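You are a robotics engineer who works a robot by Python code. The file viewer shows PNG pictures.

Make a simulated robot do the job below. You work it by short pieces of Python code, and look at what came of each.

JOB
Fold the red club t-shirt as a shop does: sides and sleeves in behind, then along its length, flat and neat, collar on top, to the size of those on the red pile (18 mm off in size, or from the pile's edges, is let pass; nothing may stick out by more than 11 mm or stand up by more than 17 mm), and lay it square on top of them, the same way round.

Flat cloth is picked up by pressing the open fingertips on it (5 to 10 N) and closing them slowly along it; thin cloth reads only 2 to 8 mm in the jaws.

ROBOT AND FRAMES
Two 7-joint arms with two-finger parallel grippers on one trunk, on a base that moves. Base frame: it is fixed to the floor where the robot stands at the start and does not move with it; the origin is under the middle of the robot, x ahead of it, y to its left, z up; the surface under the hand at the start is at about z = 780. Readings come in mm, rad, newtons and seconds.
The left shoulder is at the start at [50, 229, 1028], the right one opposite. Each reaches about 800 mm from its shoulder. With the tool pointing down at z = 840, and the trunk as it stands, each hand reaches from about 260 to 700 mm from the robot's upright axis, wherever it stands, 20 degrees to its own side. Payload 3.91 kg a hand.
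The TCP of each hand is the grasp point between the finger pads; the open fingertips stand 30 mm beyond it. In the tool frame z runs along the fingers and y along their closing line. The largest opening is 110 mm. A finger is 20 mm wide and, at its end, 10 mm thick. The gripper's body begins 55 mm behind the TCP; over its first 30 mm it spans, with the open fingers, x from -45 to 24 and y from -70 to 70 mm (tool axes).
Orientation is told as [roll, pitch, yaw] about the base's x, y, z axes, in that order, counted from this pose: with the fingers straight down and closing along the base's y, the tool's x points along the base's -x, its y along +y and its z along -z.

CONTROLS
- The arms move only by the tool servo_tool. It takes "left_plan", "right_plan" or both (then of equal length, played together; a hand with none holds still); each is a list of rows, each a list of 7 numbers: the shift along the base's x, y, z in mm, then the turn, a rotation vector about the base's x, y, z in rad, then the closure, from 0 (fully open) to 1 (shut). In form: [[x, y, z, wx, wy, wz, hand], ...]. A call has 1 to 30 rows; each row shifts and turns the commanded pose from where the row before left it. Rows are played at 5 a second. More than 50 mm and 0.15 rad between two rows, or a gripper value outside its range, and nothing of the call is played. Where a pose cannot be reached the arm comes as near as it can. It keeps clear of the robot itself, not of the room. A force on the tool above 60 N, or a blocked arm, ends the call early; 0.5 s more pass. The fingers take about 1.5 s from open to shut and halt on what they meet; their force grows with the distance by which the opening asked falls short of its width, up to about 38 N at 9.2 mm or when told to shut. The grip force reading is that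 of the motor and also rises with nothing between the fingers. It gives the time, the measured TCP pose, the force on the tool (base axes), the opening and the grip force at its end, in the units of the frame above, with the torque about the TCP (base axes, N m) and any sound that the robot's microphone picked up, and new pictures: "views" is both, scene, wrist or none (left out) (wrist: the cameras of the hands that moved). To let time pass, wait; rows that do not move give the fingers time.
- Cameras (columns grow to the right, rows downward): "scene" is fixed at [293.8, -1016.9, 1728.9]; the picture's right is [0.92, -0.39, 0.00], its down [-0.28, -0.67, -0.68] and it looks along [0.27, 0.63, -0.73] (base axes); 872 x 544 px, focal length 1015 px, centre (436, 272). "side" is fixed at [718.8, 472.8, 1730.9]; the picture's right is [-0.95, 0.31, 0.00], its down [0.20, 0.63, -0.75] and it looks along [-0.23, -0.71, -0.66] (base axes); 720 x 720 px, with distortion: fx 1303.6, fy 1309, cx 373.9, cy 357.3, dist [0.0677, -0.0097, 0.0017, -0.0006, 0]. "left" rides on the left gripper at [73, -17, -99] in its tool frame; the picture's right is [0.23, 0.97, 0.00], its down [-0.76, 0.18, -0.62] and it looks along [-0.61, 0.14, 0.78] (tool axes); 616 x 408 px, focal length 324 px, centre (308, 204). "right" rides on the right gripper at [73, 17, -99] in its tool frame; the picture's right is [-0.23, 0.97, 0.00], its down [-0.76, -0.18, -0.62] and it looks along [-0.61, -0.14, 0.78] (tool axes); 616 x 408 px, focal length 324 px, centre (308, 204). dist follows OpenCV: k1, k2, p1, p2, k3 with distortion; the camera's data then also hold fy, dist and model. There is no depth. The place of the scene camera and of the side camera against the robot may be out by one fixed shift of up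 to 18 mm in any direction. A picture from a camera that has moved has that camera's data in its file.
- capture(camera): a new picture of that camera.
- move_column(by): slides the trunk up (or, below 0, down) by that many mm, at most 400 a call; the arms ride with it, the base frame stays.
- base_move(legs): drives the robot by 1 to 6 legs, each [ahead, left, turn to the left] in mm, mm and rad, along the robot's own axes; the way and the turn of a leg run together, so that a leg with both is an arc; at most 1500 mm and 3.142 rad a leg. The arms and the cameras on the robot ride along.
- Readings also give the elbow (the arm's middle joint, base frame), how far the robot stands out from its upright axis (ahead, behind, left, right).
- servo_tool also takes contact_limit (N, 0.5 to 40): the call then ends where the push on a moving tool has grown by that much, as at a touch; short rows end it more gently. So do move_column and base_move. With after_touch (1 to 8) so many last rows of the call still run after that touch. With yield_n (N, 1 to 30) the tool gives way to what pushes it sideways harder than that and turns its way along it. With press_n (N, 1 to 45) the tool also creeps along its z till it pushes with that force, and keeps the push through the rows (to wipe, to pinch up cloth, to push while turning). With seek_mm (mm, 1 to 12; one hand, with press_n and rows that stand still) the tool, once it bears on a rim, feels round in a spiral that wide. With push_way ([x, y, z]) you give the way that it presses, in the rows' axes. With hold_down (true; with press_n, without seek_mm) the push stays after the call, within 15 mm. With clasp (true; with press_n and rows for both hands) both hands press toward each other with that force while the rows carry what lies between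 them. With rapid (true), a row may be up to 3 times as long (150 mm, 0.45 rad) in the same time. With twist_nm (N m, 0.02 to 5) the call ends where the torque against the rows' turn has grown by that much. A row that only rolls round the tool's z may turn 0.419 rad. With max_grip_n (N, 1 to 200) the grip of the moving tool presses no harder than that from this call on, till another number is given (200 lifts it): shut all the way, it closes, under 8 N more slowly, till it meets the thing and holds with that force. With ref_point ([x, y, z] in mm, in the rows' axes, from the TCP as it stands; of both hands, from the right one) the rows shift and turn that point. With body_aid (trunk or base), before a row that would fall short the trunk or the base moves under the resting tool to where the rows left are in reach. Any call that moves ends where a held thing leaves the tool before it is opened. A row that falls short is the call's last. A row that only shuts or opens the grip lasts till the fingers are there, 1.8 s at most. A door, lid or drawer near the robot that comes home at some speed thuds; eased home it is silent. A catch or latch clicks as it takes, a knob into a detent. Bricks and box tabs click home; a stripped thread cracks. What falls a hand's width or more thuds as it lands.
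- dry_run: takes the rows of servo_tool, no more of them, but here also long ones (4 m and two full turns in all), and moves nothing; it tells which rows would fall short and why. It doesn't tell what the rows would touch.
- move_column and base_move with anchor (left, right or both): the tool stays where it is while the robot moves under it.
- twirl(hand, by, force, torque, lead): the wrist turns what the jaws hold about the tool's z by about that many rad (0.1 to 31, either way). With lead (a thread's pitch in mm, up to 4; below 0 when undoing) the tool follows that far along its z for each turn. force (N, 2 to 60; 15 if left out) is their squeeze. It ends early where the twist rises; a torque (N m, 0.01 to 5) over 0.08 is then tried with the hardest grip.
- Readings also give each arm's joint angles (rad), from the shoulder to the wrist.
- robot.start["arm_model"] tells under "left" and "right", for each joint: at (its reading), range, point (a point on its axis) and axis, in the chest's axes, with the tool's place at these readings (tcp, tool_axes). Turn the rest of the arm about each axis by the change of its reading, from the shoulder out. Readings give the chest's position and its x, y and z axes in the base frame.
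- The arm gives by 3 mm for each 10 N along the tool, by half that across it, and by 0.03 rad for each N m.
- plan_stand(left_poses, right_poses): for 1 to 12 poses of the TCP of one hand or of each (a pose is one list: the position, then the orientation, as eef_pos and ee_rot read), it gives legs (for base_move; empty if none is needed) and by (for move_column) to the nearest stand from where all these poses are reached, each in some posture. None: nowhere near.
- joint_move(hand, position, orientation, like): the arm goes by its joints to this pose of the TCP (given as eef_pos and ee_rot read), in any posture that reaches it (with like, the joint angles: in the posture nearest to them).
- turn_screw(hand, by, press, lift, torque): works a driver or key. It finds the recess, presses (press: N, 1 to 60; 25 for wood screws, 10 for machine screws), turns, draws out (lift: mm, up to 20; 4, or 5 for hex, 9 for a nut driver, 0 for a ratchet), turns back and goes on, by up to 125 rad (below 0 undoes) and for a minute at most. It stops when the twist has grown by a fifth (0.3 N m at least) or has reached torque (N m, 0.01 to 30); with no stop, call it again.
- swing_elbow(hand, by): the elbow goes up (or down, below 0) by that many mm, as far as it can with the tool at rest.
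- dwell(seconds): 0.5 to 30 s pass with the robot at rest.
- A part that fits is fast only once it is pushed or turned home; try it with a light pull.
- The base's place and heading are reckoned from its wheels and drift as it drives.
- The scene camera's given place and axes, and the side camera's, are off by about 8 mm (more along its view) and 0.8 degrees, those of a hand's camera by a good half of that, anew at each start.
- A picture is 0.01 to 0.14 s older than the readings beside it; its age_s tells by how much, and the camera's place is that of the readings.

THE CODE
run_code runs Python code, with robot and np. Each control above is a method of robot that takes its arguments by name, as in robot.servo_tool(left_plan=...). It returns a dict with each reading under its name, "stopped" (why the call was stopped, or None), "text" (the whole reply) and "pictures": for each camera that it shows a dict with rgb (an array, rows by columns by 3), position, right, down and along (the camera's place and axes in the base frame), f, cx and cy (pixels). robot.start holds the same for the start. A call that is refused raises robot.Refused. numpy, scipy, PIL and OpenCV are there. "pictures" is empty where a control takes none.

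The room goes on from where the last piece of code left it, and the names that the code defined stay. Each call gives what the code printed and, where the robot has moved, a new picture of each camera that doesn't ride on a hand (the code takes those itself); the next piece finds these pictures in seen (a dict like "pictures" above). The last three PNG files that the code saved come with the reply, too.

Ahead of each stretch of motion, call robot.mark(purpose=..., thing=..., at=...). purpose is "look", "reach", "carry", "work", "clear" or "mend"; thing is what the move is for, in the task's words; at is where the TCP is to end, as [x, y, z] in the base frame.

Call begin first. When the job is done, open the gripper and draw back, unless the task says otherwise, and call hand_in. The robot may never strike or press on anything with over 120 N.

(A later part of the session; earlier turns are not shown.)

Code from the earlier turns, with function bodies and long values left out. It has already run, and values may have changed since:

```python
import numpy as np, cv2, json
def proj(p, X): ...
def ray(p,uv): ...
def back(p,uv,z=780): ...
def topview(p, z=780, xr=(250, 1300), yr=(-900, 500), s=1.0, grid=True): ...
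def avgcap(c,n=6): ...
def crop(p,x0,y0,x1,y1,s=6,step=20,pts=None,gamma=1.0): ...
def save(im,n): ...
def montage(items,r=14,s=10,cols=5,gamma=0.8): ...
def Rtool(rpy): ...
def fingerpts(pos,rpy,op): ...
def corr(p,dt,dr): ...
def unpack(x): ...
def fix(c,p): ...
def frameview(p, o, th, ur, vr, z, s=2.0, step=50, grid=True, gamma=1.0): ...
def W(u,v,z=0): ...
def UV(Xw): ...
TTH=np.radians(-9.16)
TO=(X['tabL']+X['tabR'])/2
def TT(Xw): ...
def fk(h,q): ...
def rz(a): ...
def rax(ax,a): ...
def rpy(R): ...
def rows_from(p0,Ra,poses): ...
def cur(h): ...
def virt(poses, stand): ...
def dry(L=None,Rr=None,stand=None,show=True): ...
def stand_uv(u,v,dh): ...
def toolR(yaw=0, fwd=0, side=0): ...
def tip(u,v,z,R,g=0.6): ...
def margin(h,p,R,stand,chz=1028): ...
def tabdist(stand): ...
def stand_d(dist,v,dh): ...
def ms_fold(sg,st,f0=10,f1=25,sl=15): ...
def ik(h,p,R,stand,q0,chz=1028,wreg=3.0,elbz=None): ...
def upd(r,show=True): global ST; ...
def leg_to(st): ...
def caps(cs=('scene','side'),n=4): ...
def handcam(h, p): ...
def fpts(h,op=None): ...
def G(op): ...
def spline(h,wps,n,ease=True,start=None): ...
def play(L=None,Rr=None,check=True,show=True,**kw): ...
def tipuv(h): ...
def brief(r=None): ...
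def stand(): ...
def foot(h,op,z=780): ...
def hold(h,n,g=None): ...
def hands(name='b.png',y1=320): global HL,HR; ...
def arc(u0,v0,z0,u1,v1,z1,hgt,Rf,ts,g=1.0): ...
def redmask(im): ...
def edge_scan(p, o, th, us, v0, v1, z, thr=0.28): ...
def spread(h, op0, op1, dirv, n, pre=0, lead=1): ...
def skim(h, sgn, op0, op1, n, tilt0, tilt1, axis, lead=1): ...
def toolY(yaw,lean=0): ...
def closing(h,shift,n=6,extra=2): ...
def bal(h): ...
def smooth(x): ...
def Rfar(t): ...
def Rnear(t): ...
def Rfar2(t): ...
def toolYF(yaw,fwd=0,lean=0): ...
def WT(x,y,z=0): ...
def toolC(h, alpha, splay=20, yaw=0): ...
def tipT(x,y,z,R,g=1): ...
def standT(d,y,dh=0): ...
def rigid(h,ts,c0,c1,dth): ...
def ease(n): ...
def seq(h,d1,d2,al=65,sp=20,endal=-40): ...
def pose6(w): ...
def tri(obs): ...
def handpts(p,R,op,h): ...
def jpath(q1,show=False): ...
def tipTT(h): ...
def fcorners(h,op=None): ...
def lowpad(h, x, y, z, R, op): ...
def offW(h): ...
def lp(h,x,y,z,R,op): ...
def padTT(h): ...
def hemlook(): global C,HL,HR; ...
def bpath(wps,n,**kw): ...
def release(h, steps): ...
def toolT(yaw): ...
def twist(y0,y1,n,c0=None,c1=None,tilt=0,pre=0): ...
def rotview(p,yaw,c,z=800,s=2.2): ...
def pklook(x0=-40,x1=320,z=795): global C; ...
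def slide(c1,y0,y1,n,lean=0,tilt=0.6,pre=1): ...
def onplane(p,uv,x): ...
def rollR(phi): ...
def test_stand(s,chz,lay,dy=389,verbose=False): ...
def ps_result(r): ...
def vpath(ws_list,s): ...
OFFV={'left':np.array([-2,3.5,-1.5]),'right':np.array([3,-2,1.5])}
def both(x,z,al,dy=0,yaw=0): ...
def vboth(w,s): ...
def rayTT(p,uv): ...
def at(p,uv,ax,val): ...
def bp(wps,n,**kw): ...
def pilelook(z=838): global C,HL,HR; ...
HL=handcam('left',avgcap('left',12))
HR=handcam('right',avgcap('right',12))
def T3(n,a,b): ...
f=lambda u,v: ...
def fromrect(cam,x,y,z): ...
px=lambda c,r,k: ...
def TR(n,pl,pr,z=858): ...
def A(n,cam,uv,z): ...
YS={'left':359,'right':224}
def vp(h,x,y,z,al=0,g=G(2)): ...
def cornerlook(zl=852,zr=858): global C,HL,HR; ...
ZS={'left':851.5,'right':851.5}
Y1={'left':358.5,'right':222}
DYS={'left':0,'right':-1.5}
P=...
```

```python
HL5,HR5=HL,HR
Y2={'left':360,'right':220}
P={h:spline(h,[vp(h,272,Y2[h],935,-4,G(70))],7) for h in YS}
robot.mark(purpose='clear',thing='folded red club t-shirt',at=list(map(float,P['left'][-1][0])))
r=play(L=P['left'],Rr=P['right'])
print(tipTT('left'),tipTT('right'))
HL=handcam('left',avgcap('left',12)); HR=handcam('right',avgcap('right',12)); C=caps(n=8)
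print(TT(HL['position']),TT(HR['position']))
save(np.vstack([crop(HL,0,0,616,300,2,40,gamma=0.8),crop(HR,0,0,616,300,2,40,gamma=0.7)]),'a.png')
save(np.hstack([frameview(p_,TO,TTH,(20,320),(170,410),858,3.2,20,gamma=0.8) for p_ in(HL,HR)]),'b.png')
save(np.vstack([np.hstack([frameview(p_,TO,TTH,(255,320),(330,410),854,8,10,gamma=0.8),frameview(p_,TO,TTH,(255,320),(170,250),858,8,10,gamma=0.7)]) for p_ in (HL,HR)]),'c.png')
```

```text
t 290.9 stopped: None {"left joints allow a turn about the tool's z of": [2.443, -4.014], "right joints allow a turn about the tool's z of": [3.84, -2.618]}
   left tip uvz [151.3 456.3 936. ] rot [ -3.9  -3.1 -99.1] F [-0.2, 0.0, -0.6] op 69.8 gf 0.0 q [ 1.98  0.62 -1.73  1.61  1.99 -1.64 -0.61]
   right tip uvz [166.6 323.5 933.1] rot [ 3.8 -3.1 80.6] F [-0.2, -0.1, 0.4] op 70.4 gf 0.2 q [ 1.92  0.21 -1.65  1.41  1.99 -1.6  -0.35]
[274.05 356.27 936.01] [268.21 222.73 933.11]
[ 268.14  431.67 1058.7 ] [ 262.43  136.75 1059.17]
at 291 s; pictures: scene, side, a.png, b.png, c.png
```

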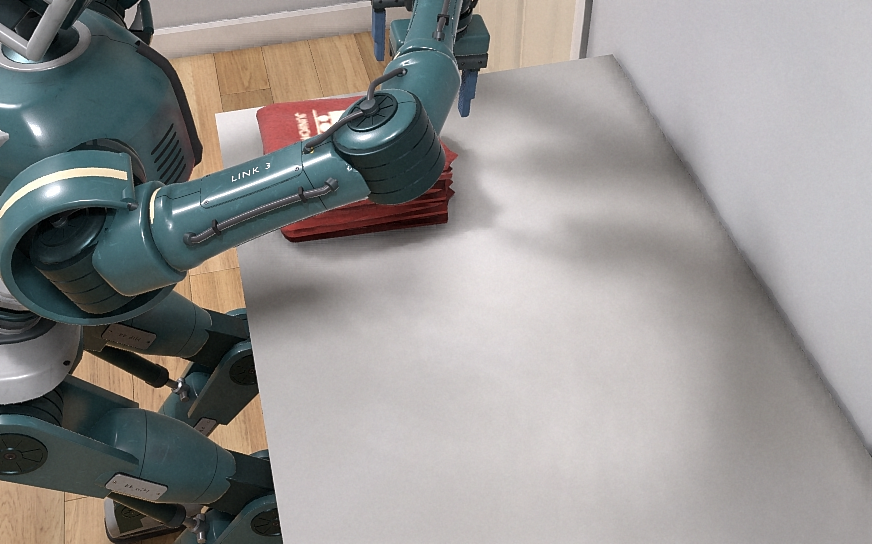

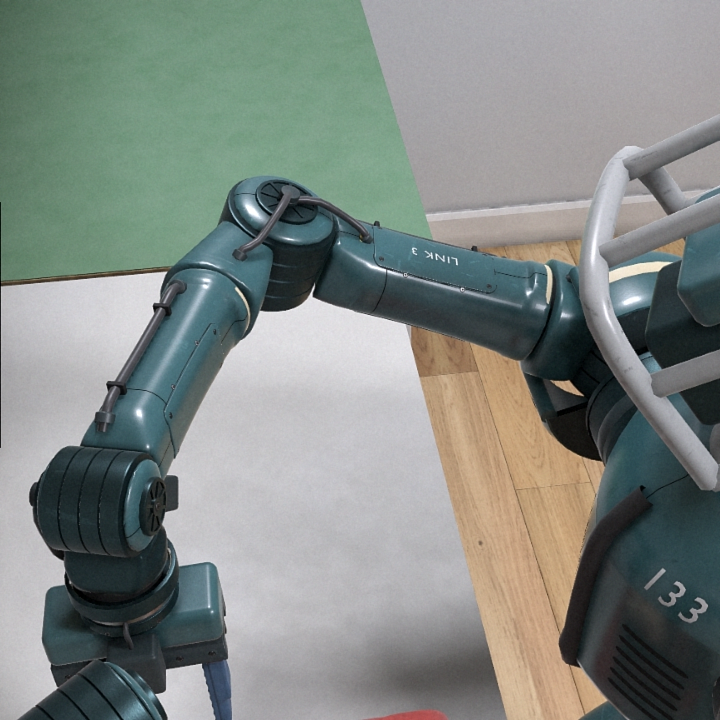

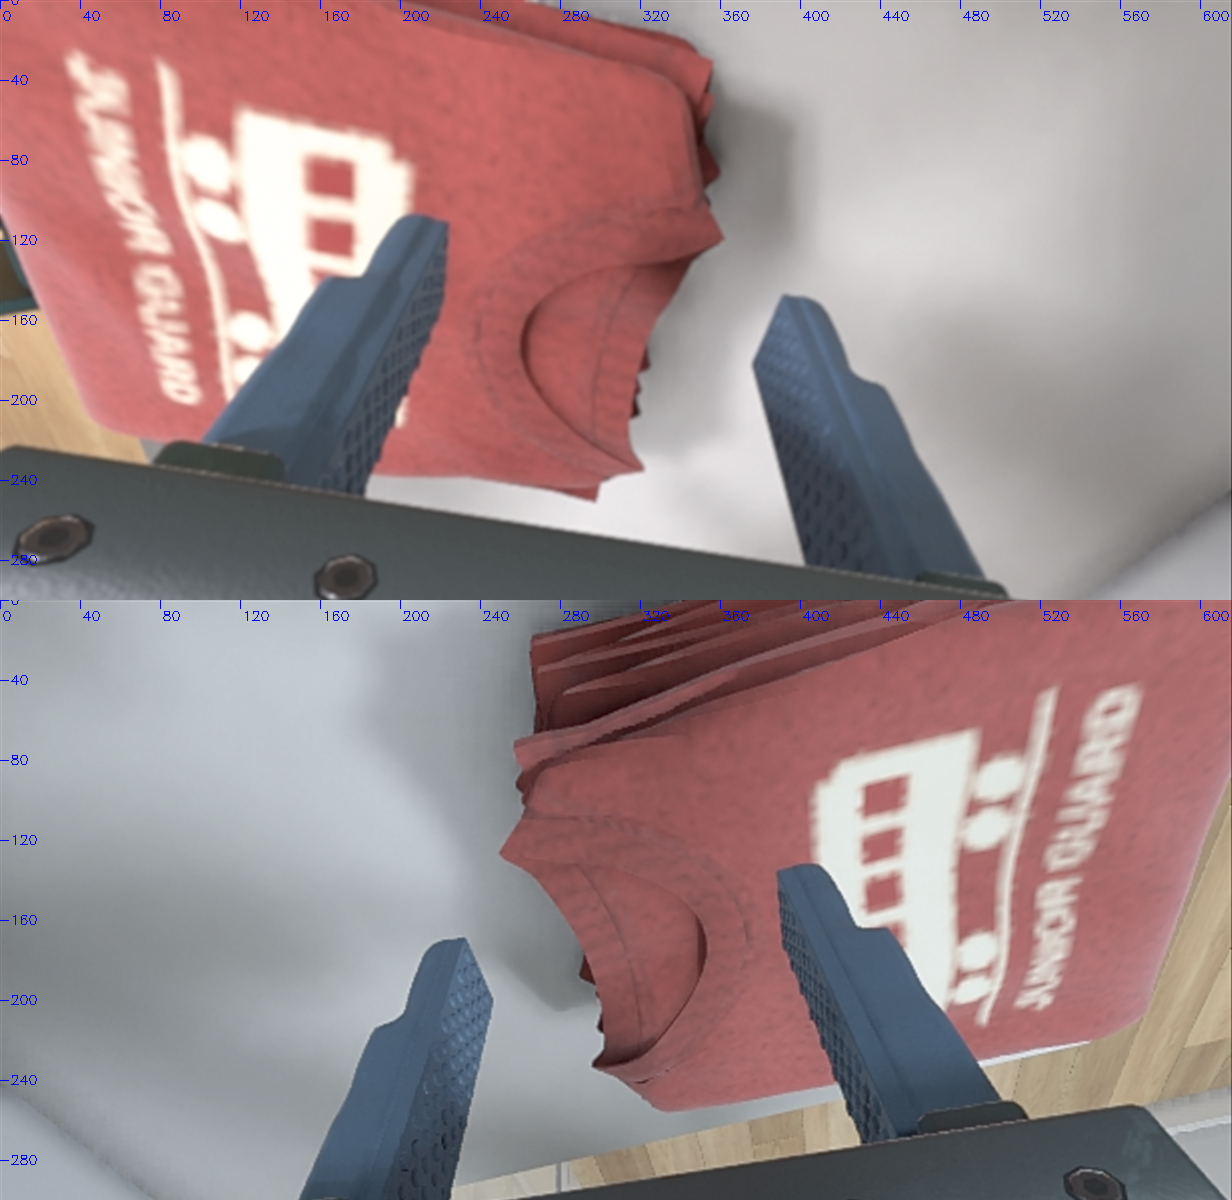

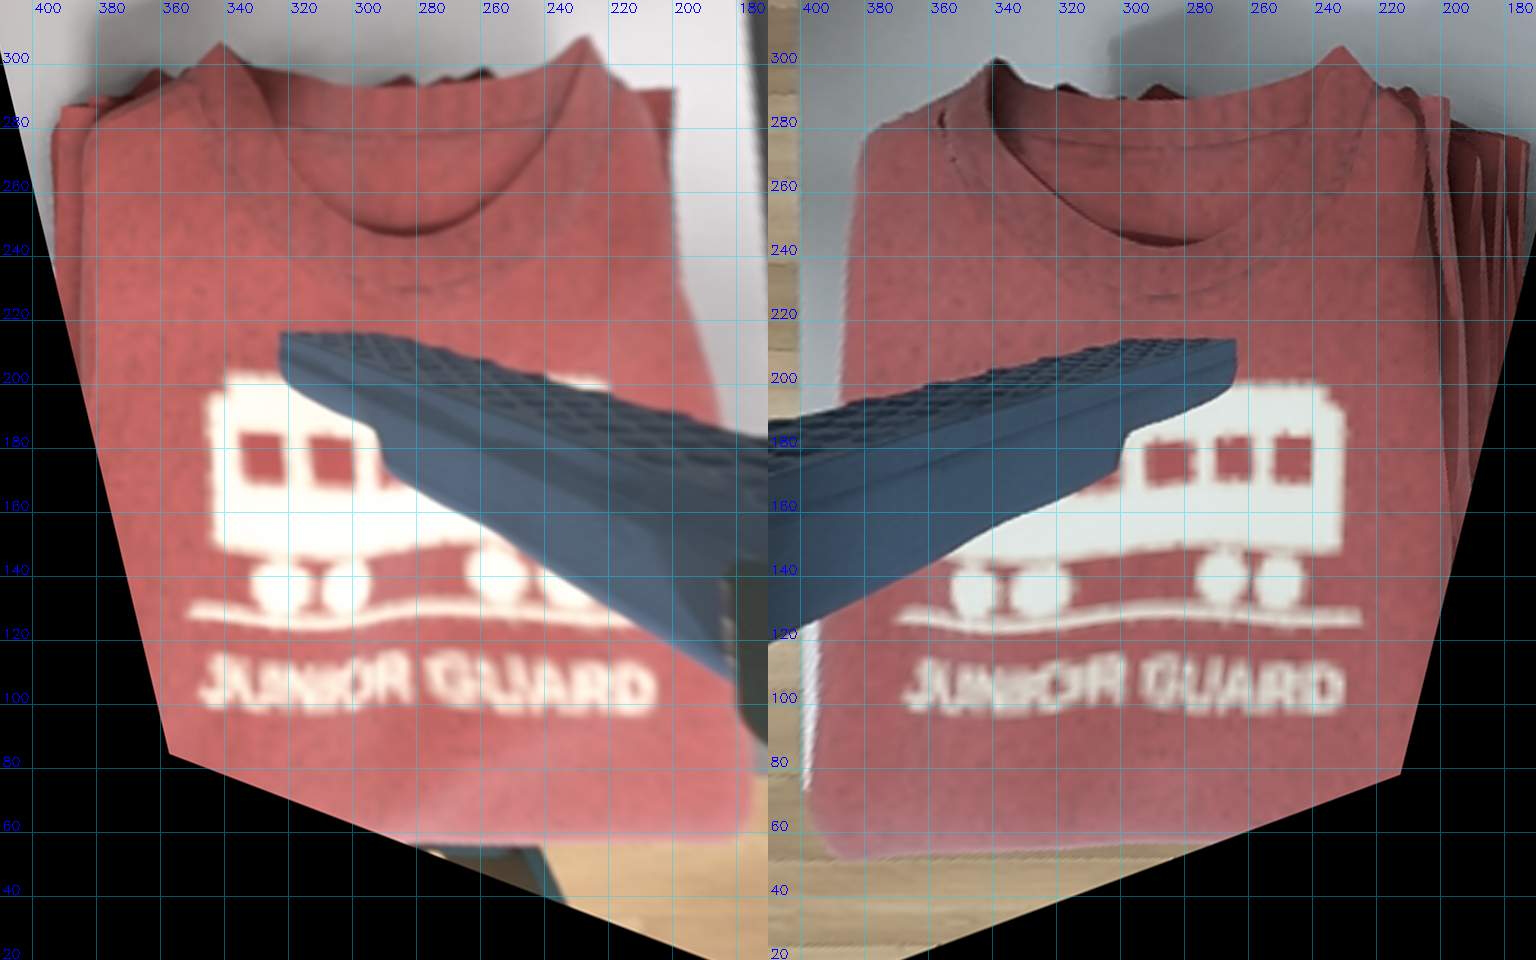

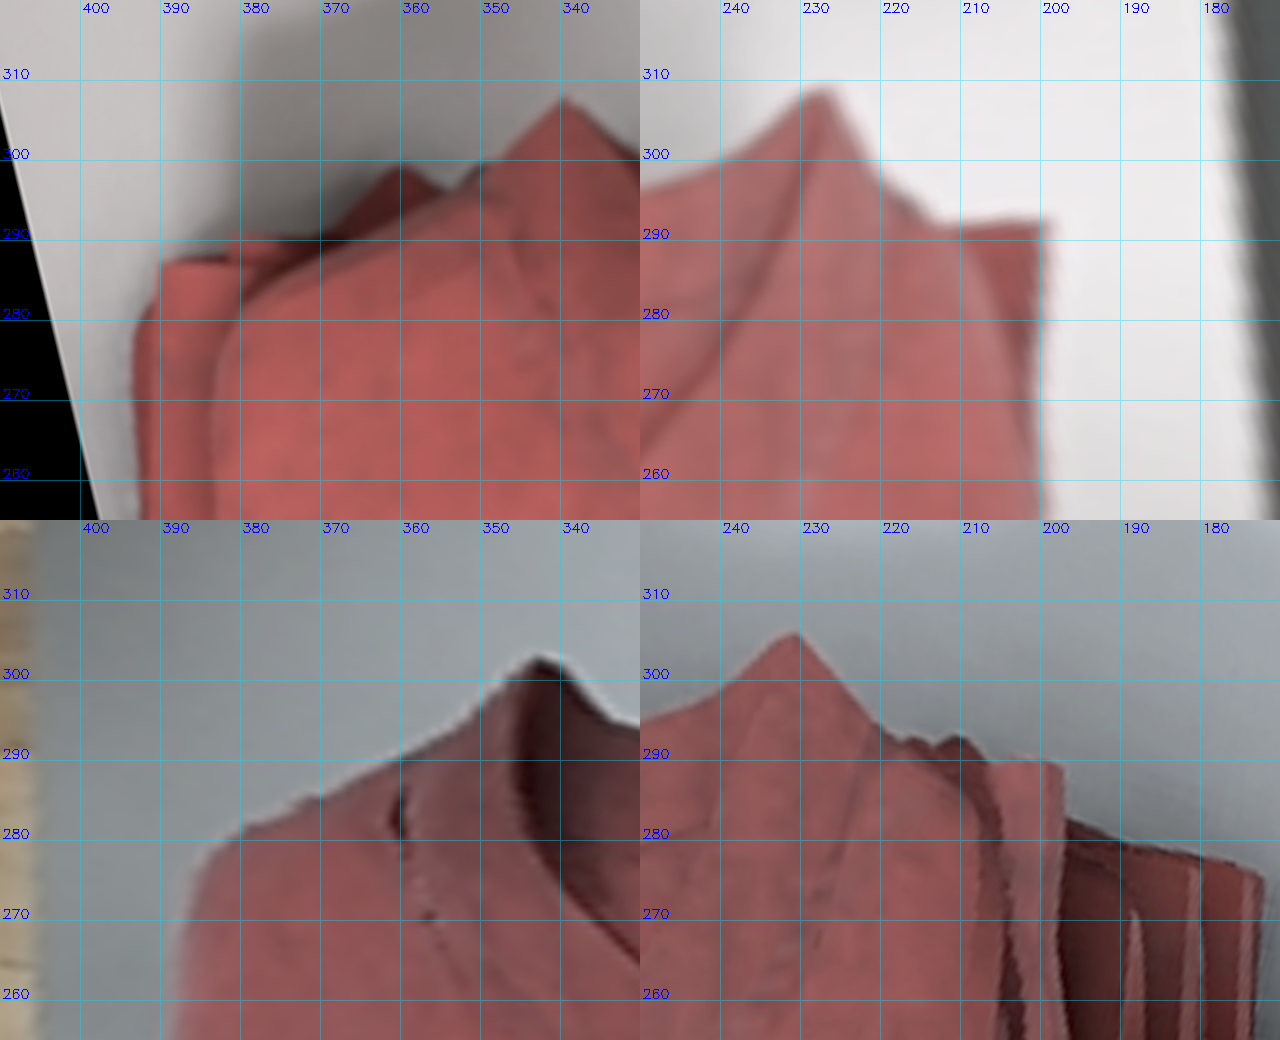

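```python
HL6,HR6=HL,HR
def vq(h,x,y,z,g=G(2),sp=6,al=0):
    o=OFFV[h]; return tipT(x-o[0],y-o[1],z-o[2],toolC(h,al,sp,0),g)
A0={'left':(291,408,842.5),'right':(293,179,845)}
A1={'left':(288,390,842.5),'right':(290,198,845)}
P={h:spline(h,[vq(h,284,A0[h][1]+(-10 if h=='left' else 10),900,G(15),5),vq(h,A0[h][0],A0[h][1],866),vq(h,A0[h][0],A0[h][1],A0[h][2]+6)],9) for h in YS}
for h in P: print([ (np.round(TT(p+30*R[:,2])).tolist(),round(float(g),2)) for p,R,g in P[h]])
robot.mark(purpose='reach',thing='hem corners of the folded red club t-shirt (to tuck them in)',at=list(map(float,P['left'][-1][0])))
r=play(L=P['left'],Rr=P['right'])
print(tipTT('left'),tipTT('right'))
cornerlook()
```

```text
[([276.0, 364.0, 932.0], 0.44), ([278.0, 373.0, 926.0], 0.54), ([281.0, 383.0, 917.0], 0.66), ([284.0, 391.0, 907.0], 0.8), ([288.0, 398.0, 895.0], 0.89), ([291.0, 402.0, 882.0], 0.94), ([293.0, 404.0, 869.0], 0.98), ([293.0, 405.0, 858.0], 0.98), ([293.0, 405.0, 850.0], 0.98)]
[([270.0, 217.0, 929.0], 0.44), ([273.0, 209.0, 922.0], 0.54), ([276.0, 200.0, 913.0], 0.67), ([280.0, 193.0, 903.0], 0.81), ([283.0, 188.0, 891.0], 0.89), ([288.0, 183.0, 879.0], 0.93), ([290.0, 181.0, 867.0], 0.97), ([290.0, 181.0, 857.0], 0.98), ([290.0, 181.0, 849.0], 0.98)]
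t 293.6 stopped: None {"left joints allow a turn about the tool's z of": [2.269, -3.84], "right joints allow a turn about the tool's z of": [3.84, -2.618]}
   left tip uvz [162.7 507.2 850.1] rot [ -0.3  -6.  -99.3] F [0.3, 0.1, -0.4] op 2.9 gf 0.3 q [ 1.83  0.78 -1.79  1.69  1.82 -1.44 -0.72]
   right tip uvz [195.4 286.3 849.6] rot [ 0.1 -5.8 81. ] F [-0.2, -0.2, 0.6] op 0.0 gf 29.8 q [ 1.8   0.37 -1.74  1.57  1.82 -1.4  -0.38]
[293.29 404.74 850.07] [290.77 181.47 849.55]
at 294 s; pictures: scene, side, a.png, b.png, c.png
```

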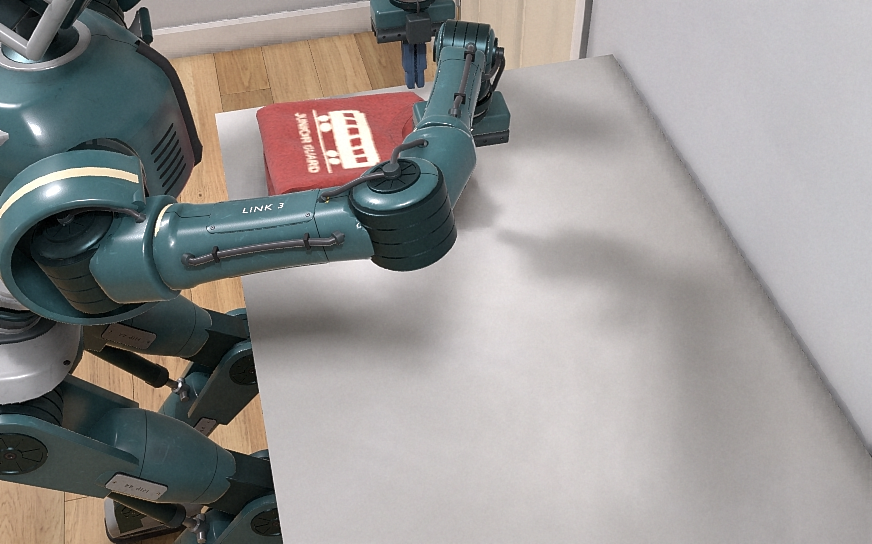

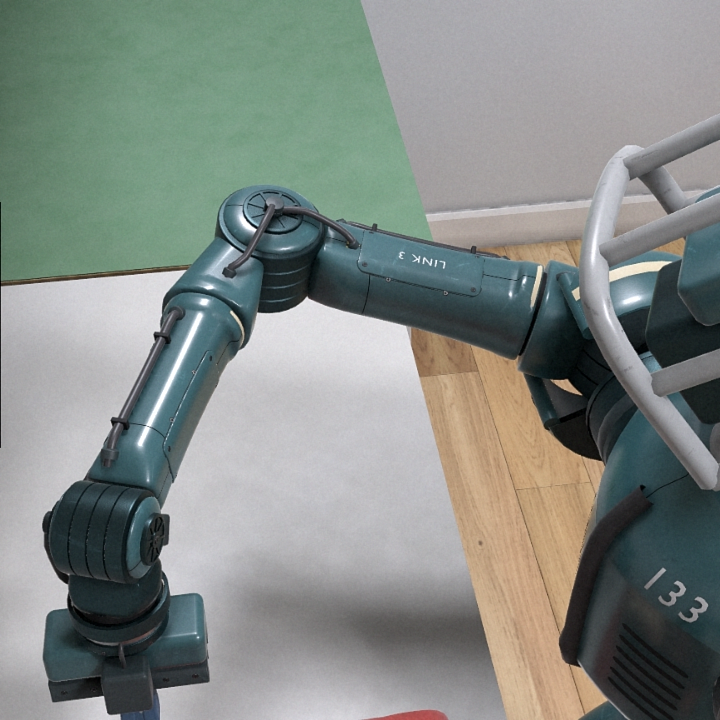

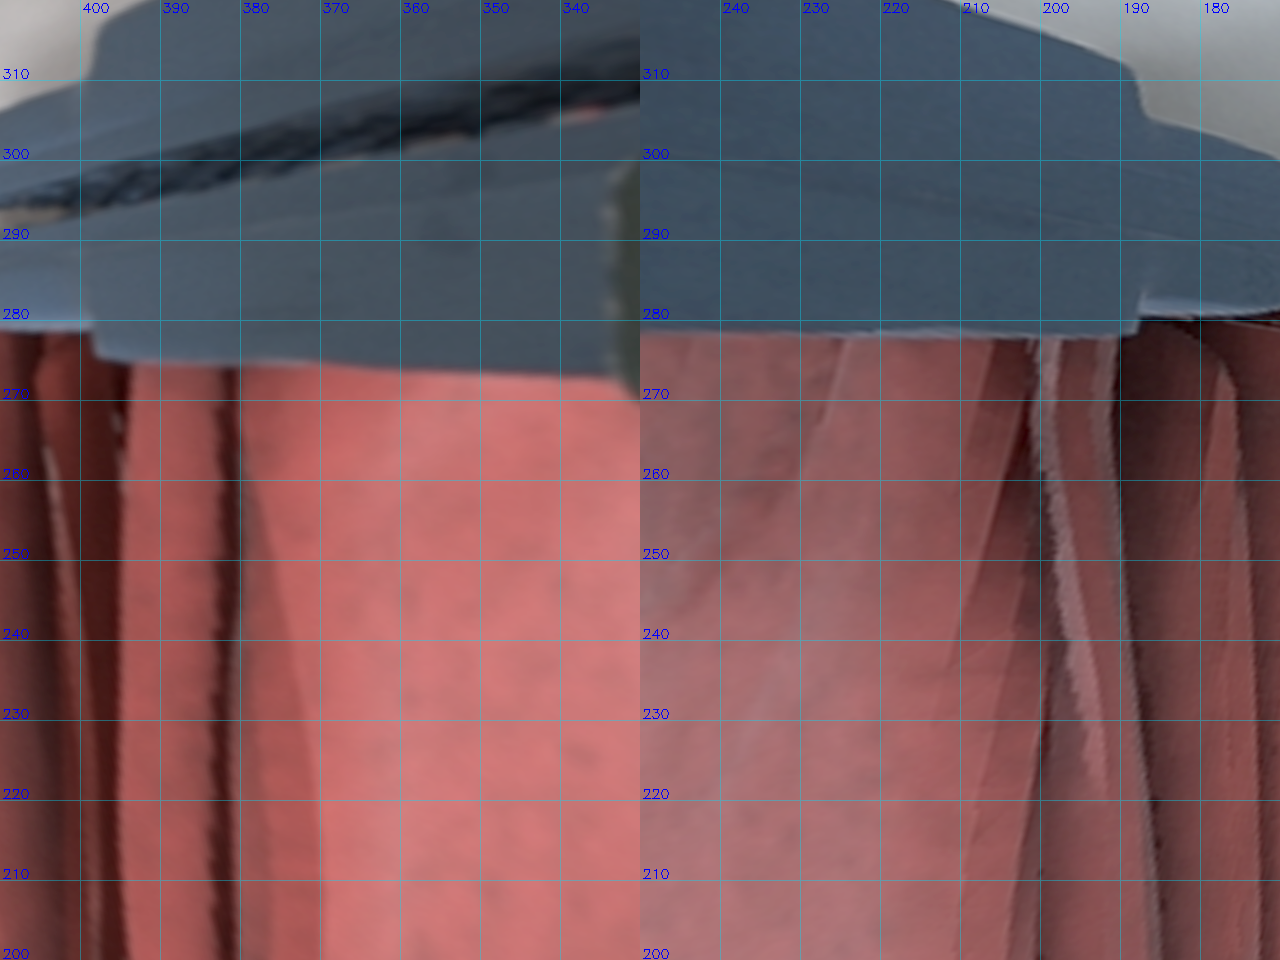

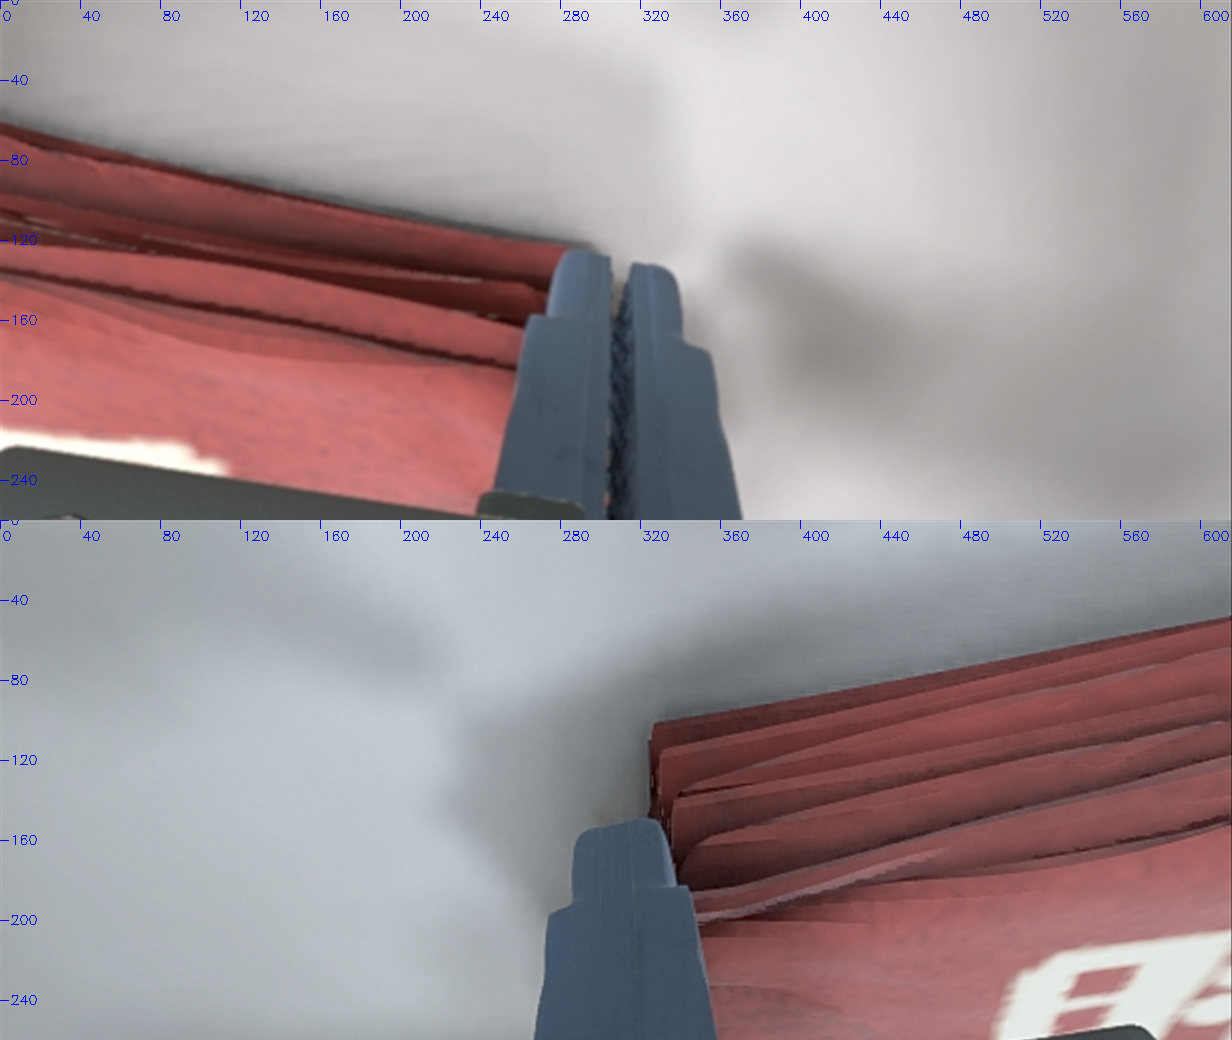

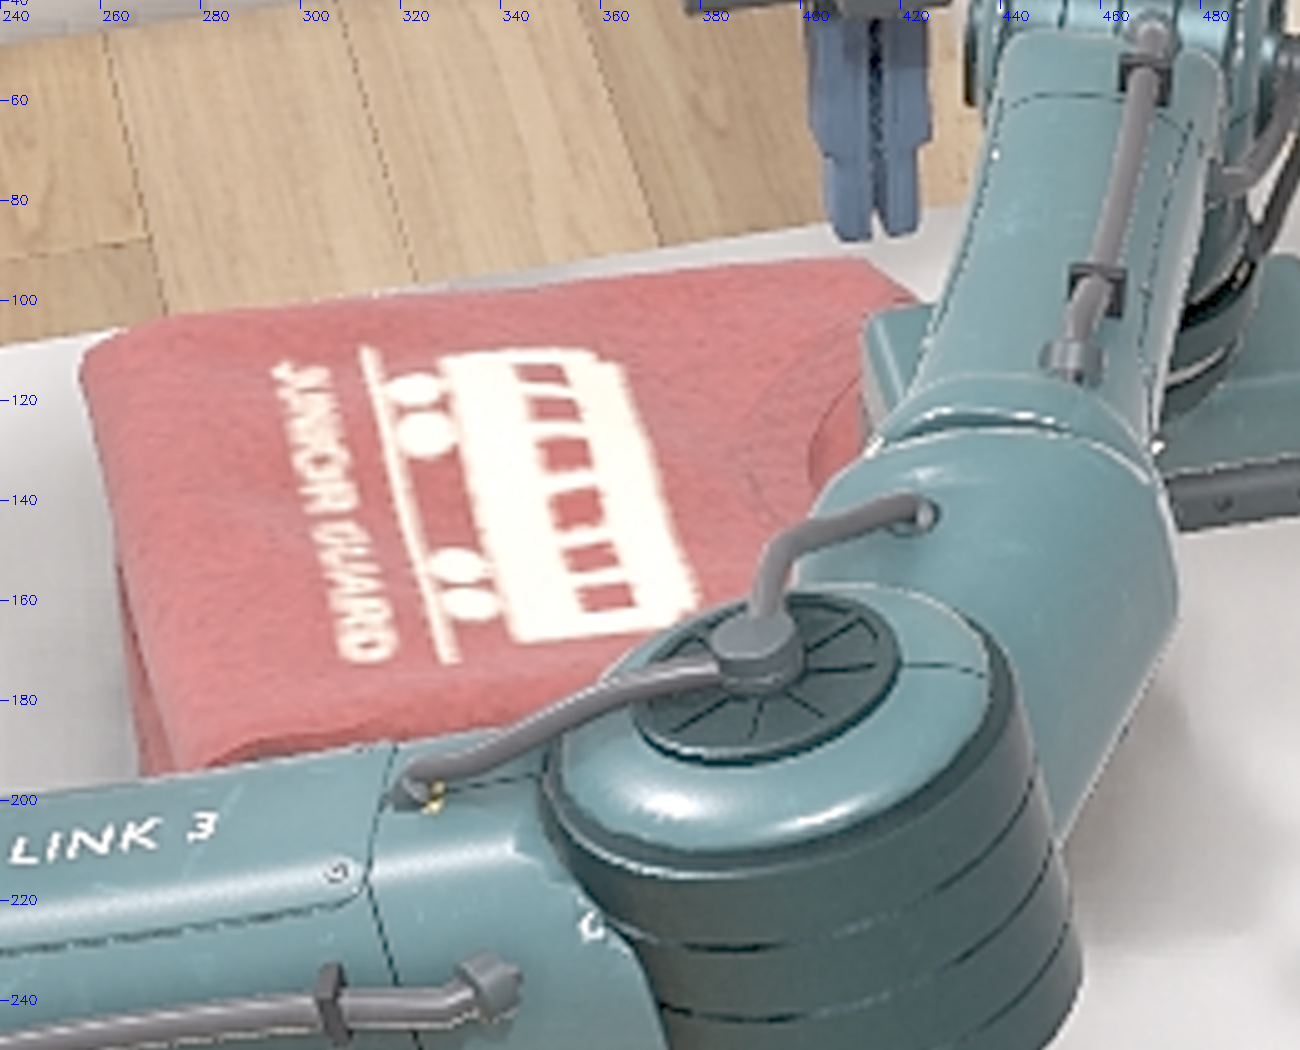

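```python
A0={'left':(291,405,841),'right':(292.5,182,843.5)}
A1={'left':(288,390,841),'right':(289.5,198.5,843.5)}
P={h:[vq(h,*A0[h])]+[vq(h,*(np.array(A0[h])*(1-t)+np.array(A1[h])*t)) for t in (0.25,0.5,0.75,1,1,1)] for h in YS}
robot.mark(purpose='work',thing='hem corners of the folded red club t-shirt (tuck them in)',at=list(map(float,P['left'][-1][0])))
r=play(L=P['left'],Rr=P['right'],contact_limit=3)
print(tipTT('left'),tipTT('right'))
cornerlook()
```

```text
t 295.2 stopped: None {'left_mean force': [0.55, 0.61, -0.65], 'right_mean force': [-0.28, -0.05, 0.51], "left joints allow a turn about the tool's z of": [2.269, -3.84], "right joints allow a turn about the tool's z of": [3.84, -2.618]}
   left tip uvz [162.5 488.9 842.5] rot [  0.   -6.1 -99. ] F [0.7, 0.5, -0.5] op 2.6 gf 0.0 q [ 1.81  0.75 -1.79  1.71  1.8  -1.41 -0.66]
   right tip uvz [188.2 303.9 842.3] rot [ 0.  -6.1 80.8] F [-0.4, -0.1, 0.5] op 0.0 gf 29.9 q [ 1.79  0.32 -1.75  1.56  1.82 -1.36 -0.35]
[290.17 386.76 842.47] [286.47 199.99 842.27]
at 295 s; pictures: scene, side, a.png, b.png, c.png
```

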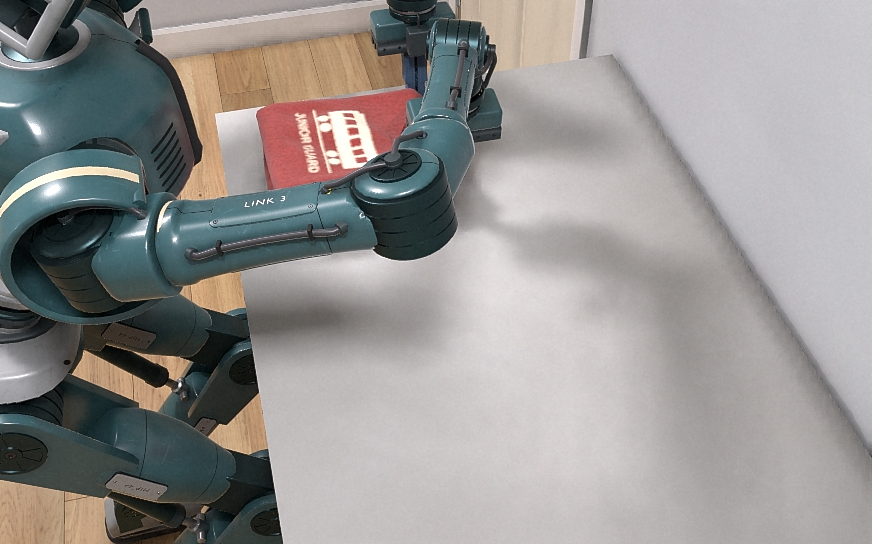

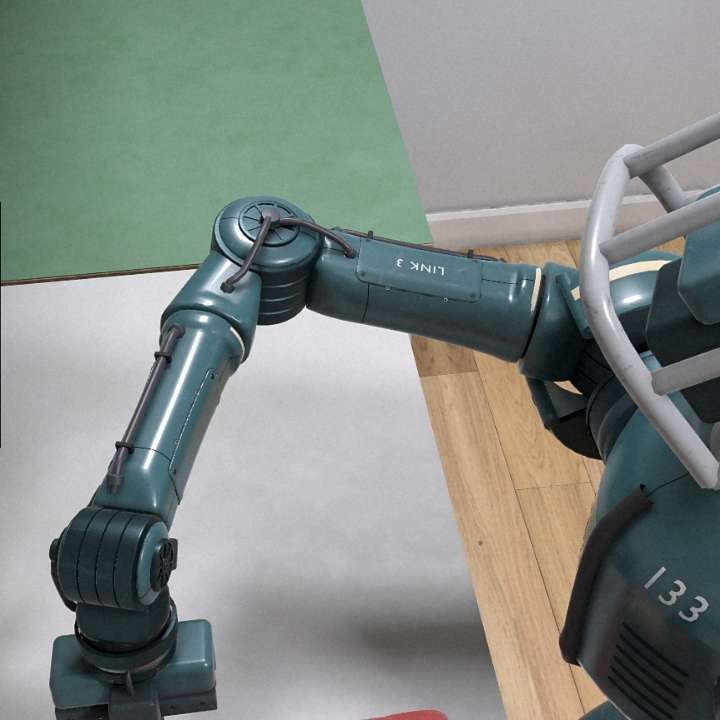

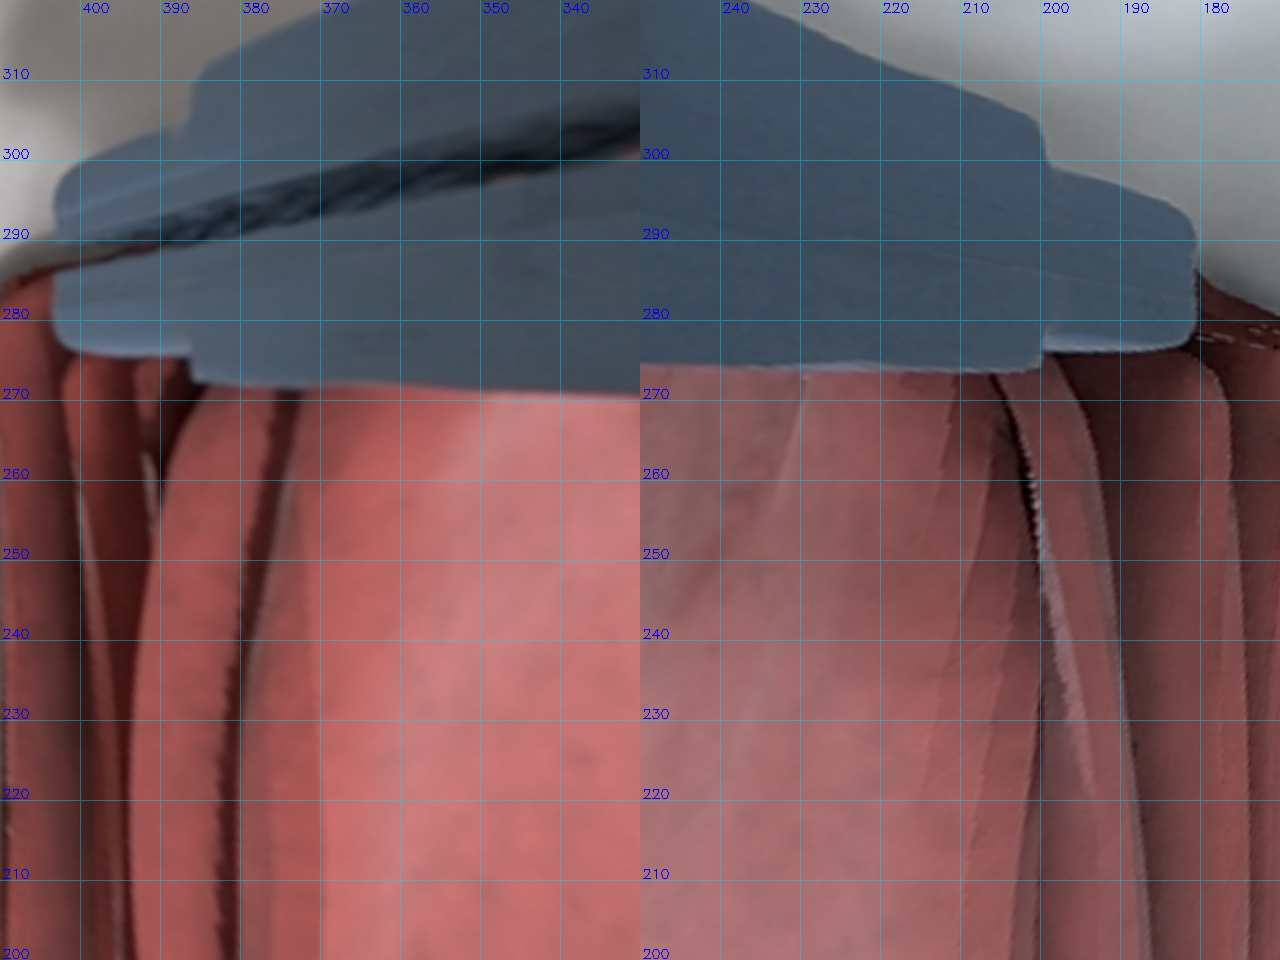

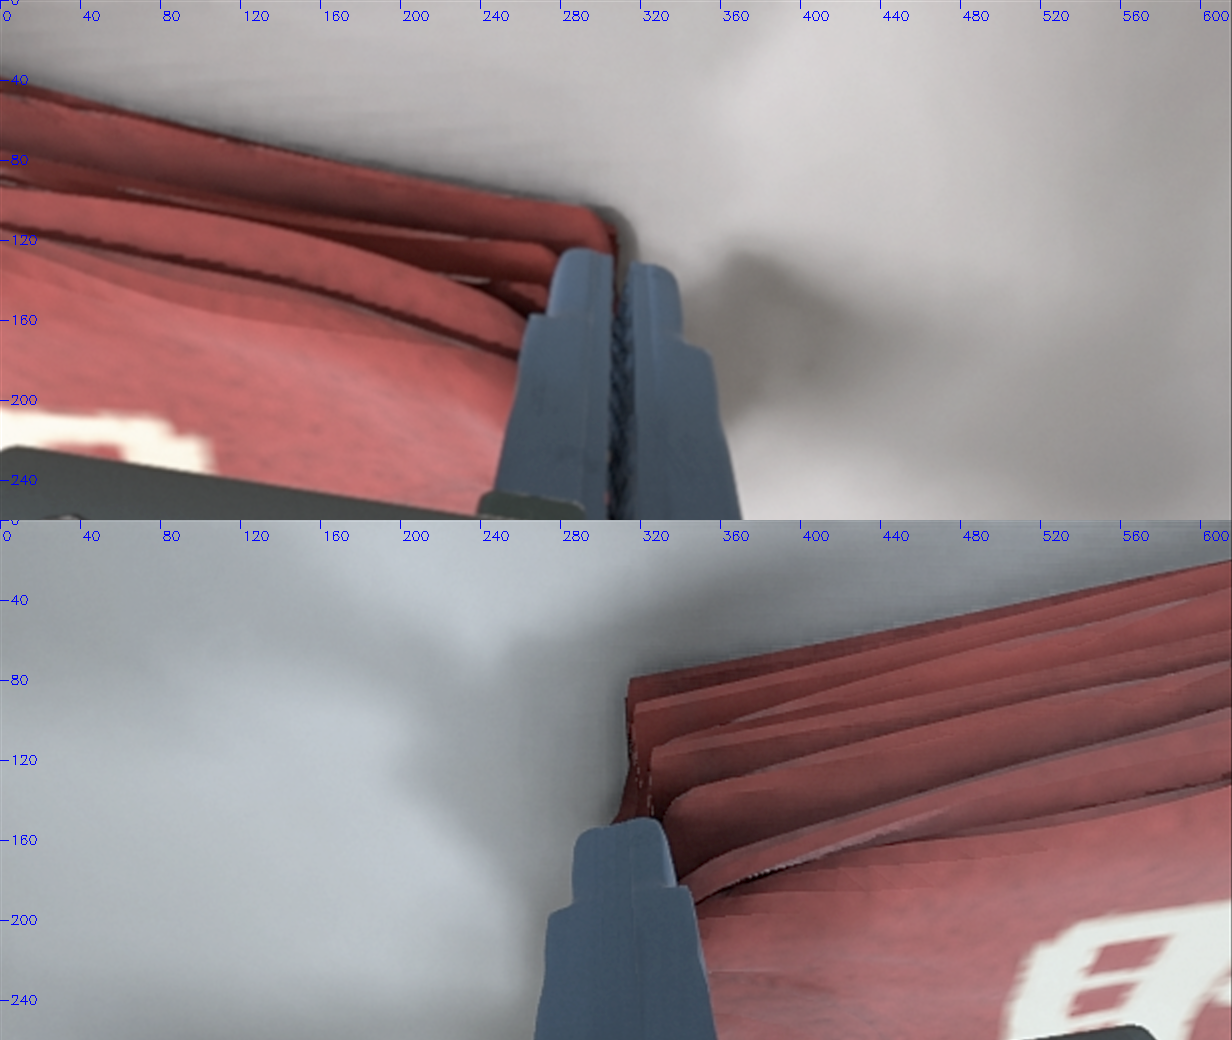

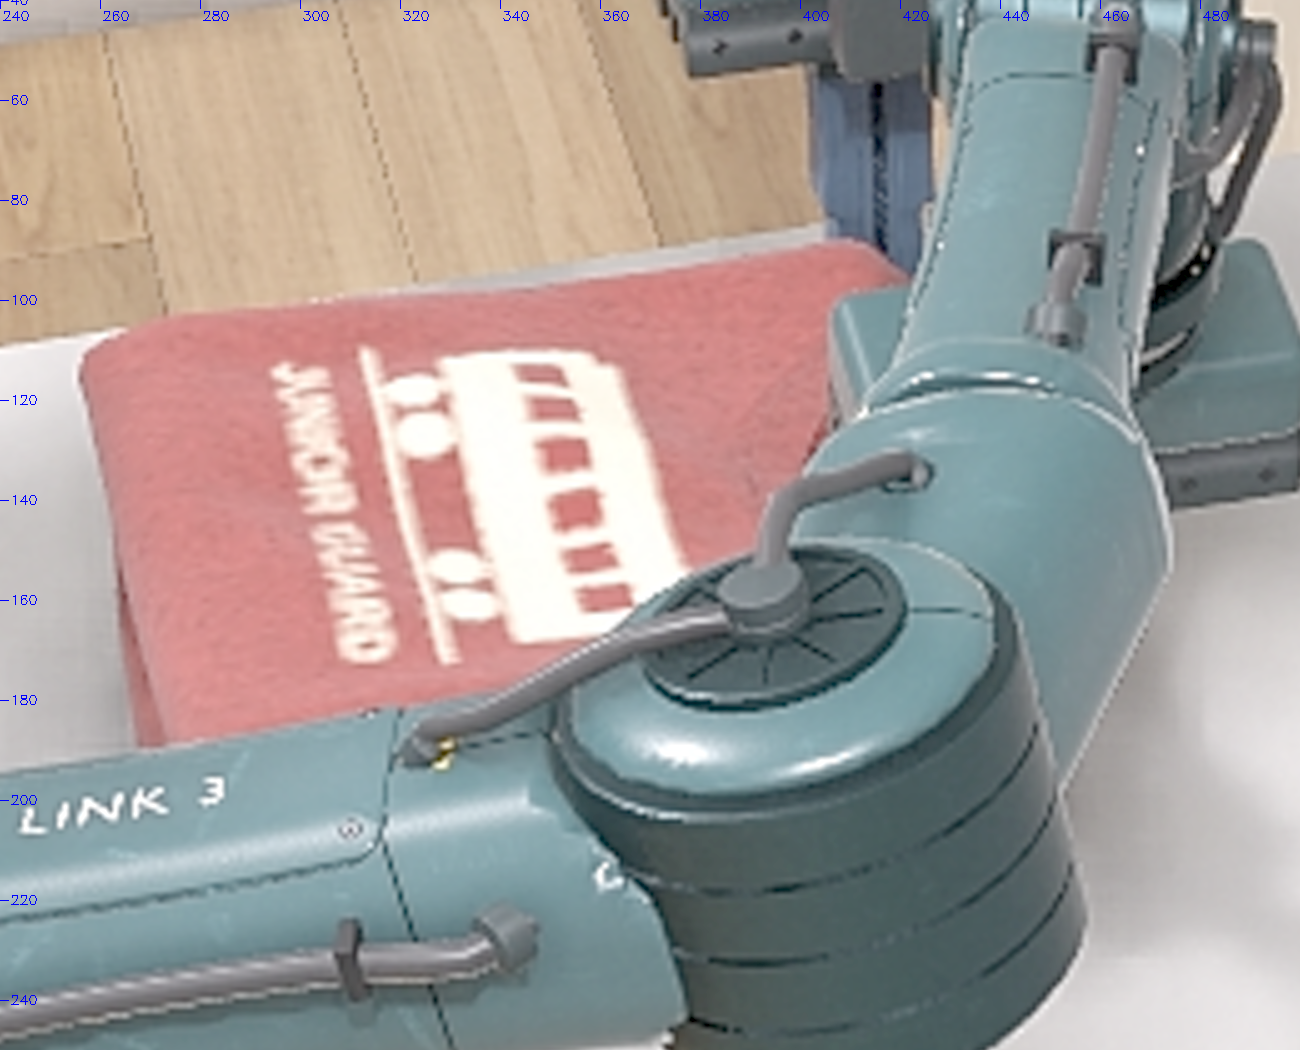

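```python
P={h:spline(h,[vq(h,A1[h][0]+2,A1[h][1]+(12 if h=='left' else -12),A1[h][2]+3),vq(h,288,A1[h][1]+(13 if h=='left' else -13),878,G(8)),vq(h,274,{'left':372,'right':210}[h],945,G(70),3,-4)],11) for h in YS}
robot.mark(purpose='clear',thing='folded red club t-shirt',at=list(map(float,P['left'][-1][0])))
r=play(L=P['left'],Rr=P['right'])
print(tipTT('left'),tipTT('right'))
def fulllook():
    global HL,HR,C
    HL=handcam('left',avgcap('left',12)); HR=handcam('right',avgcap('right',12)); C=caps(n=8)
    print(TT(HL['position']),TT(HR['position']))
    save(np.vstack([crop(HL,0,0,616,300,2,40,gamma=0.8),crop(HR,0,0,616,300,2,40,gamma=0.7)]),'a.png')
    save(np.hstack([frameview(p_,TO,TTH,(20,320),(170,410),858,3.2,20,gamma=0.8) for p_ in(HL,HR)]),'b.png')
    save(np.vstack([np.hstack([frameview(p_,TO,TTH,(255,320),(330,410),854,8,10,gamma=0.8),frameview(p_,TO,TTH,(255,320),(170,250),858,8,10,gamma=0.7)]) for p_ in (HL,HR)]),'c.png')
fulllook()
```

```text
t 297.9 stopped: None {"left joints allow a turn about the tool's z of": [2.443, -4.014], "right joints allow a turn about the tool's z of": [3.84, -2.618]}
   left tip uvz [151.5 468.5 947. ] rot [ -4.   -2.9 -99.2] F [0.1, -0.1, -0.6] op 69.8 gf 0.0 q [ 1.98  0.64 -1.7   1.59  1.99 -1.68 -0.64]
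   right tip uvz [170.8 313.1 943.2] rot [ 3.7 -3.1 80.3] F [-0.3, 0.0, 0.3] op 70.1 gf 0.0 q [ 1.93  0.24 -1.64  1.42  2.   -1.61 -0.36]
[276.1  368.35 947.01] [270.72 211.79 943.21]
[ 270.72  443.24 1069.78] [ 264.02  126.06 1069.48]
at 298 s; pictures: scene, side, a.png, b.png, c.png
```

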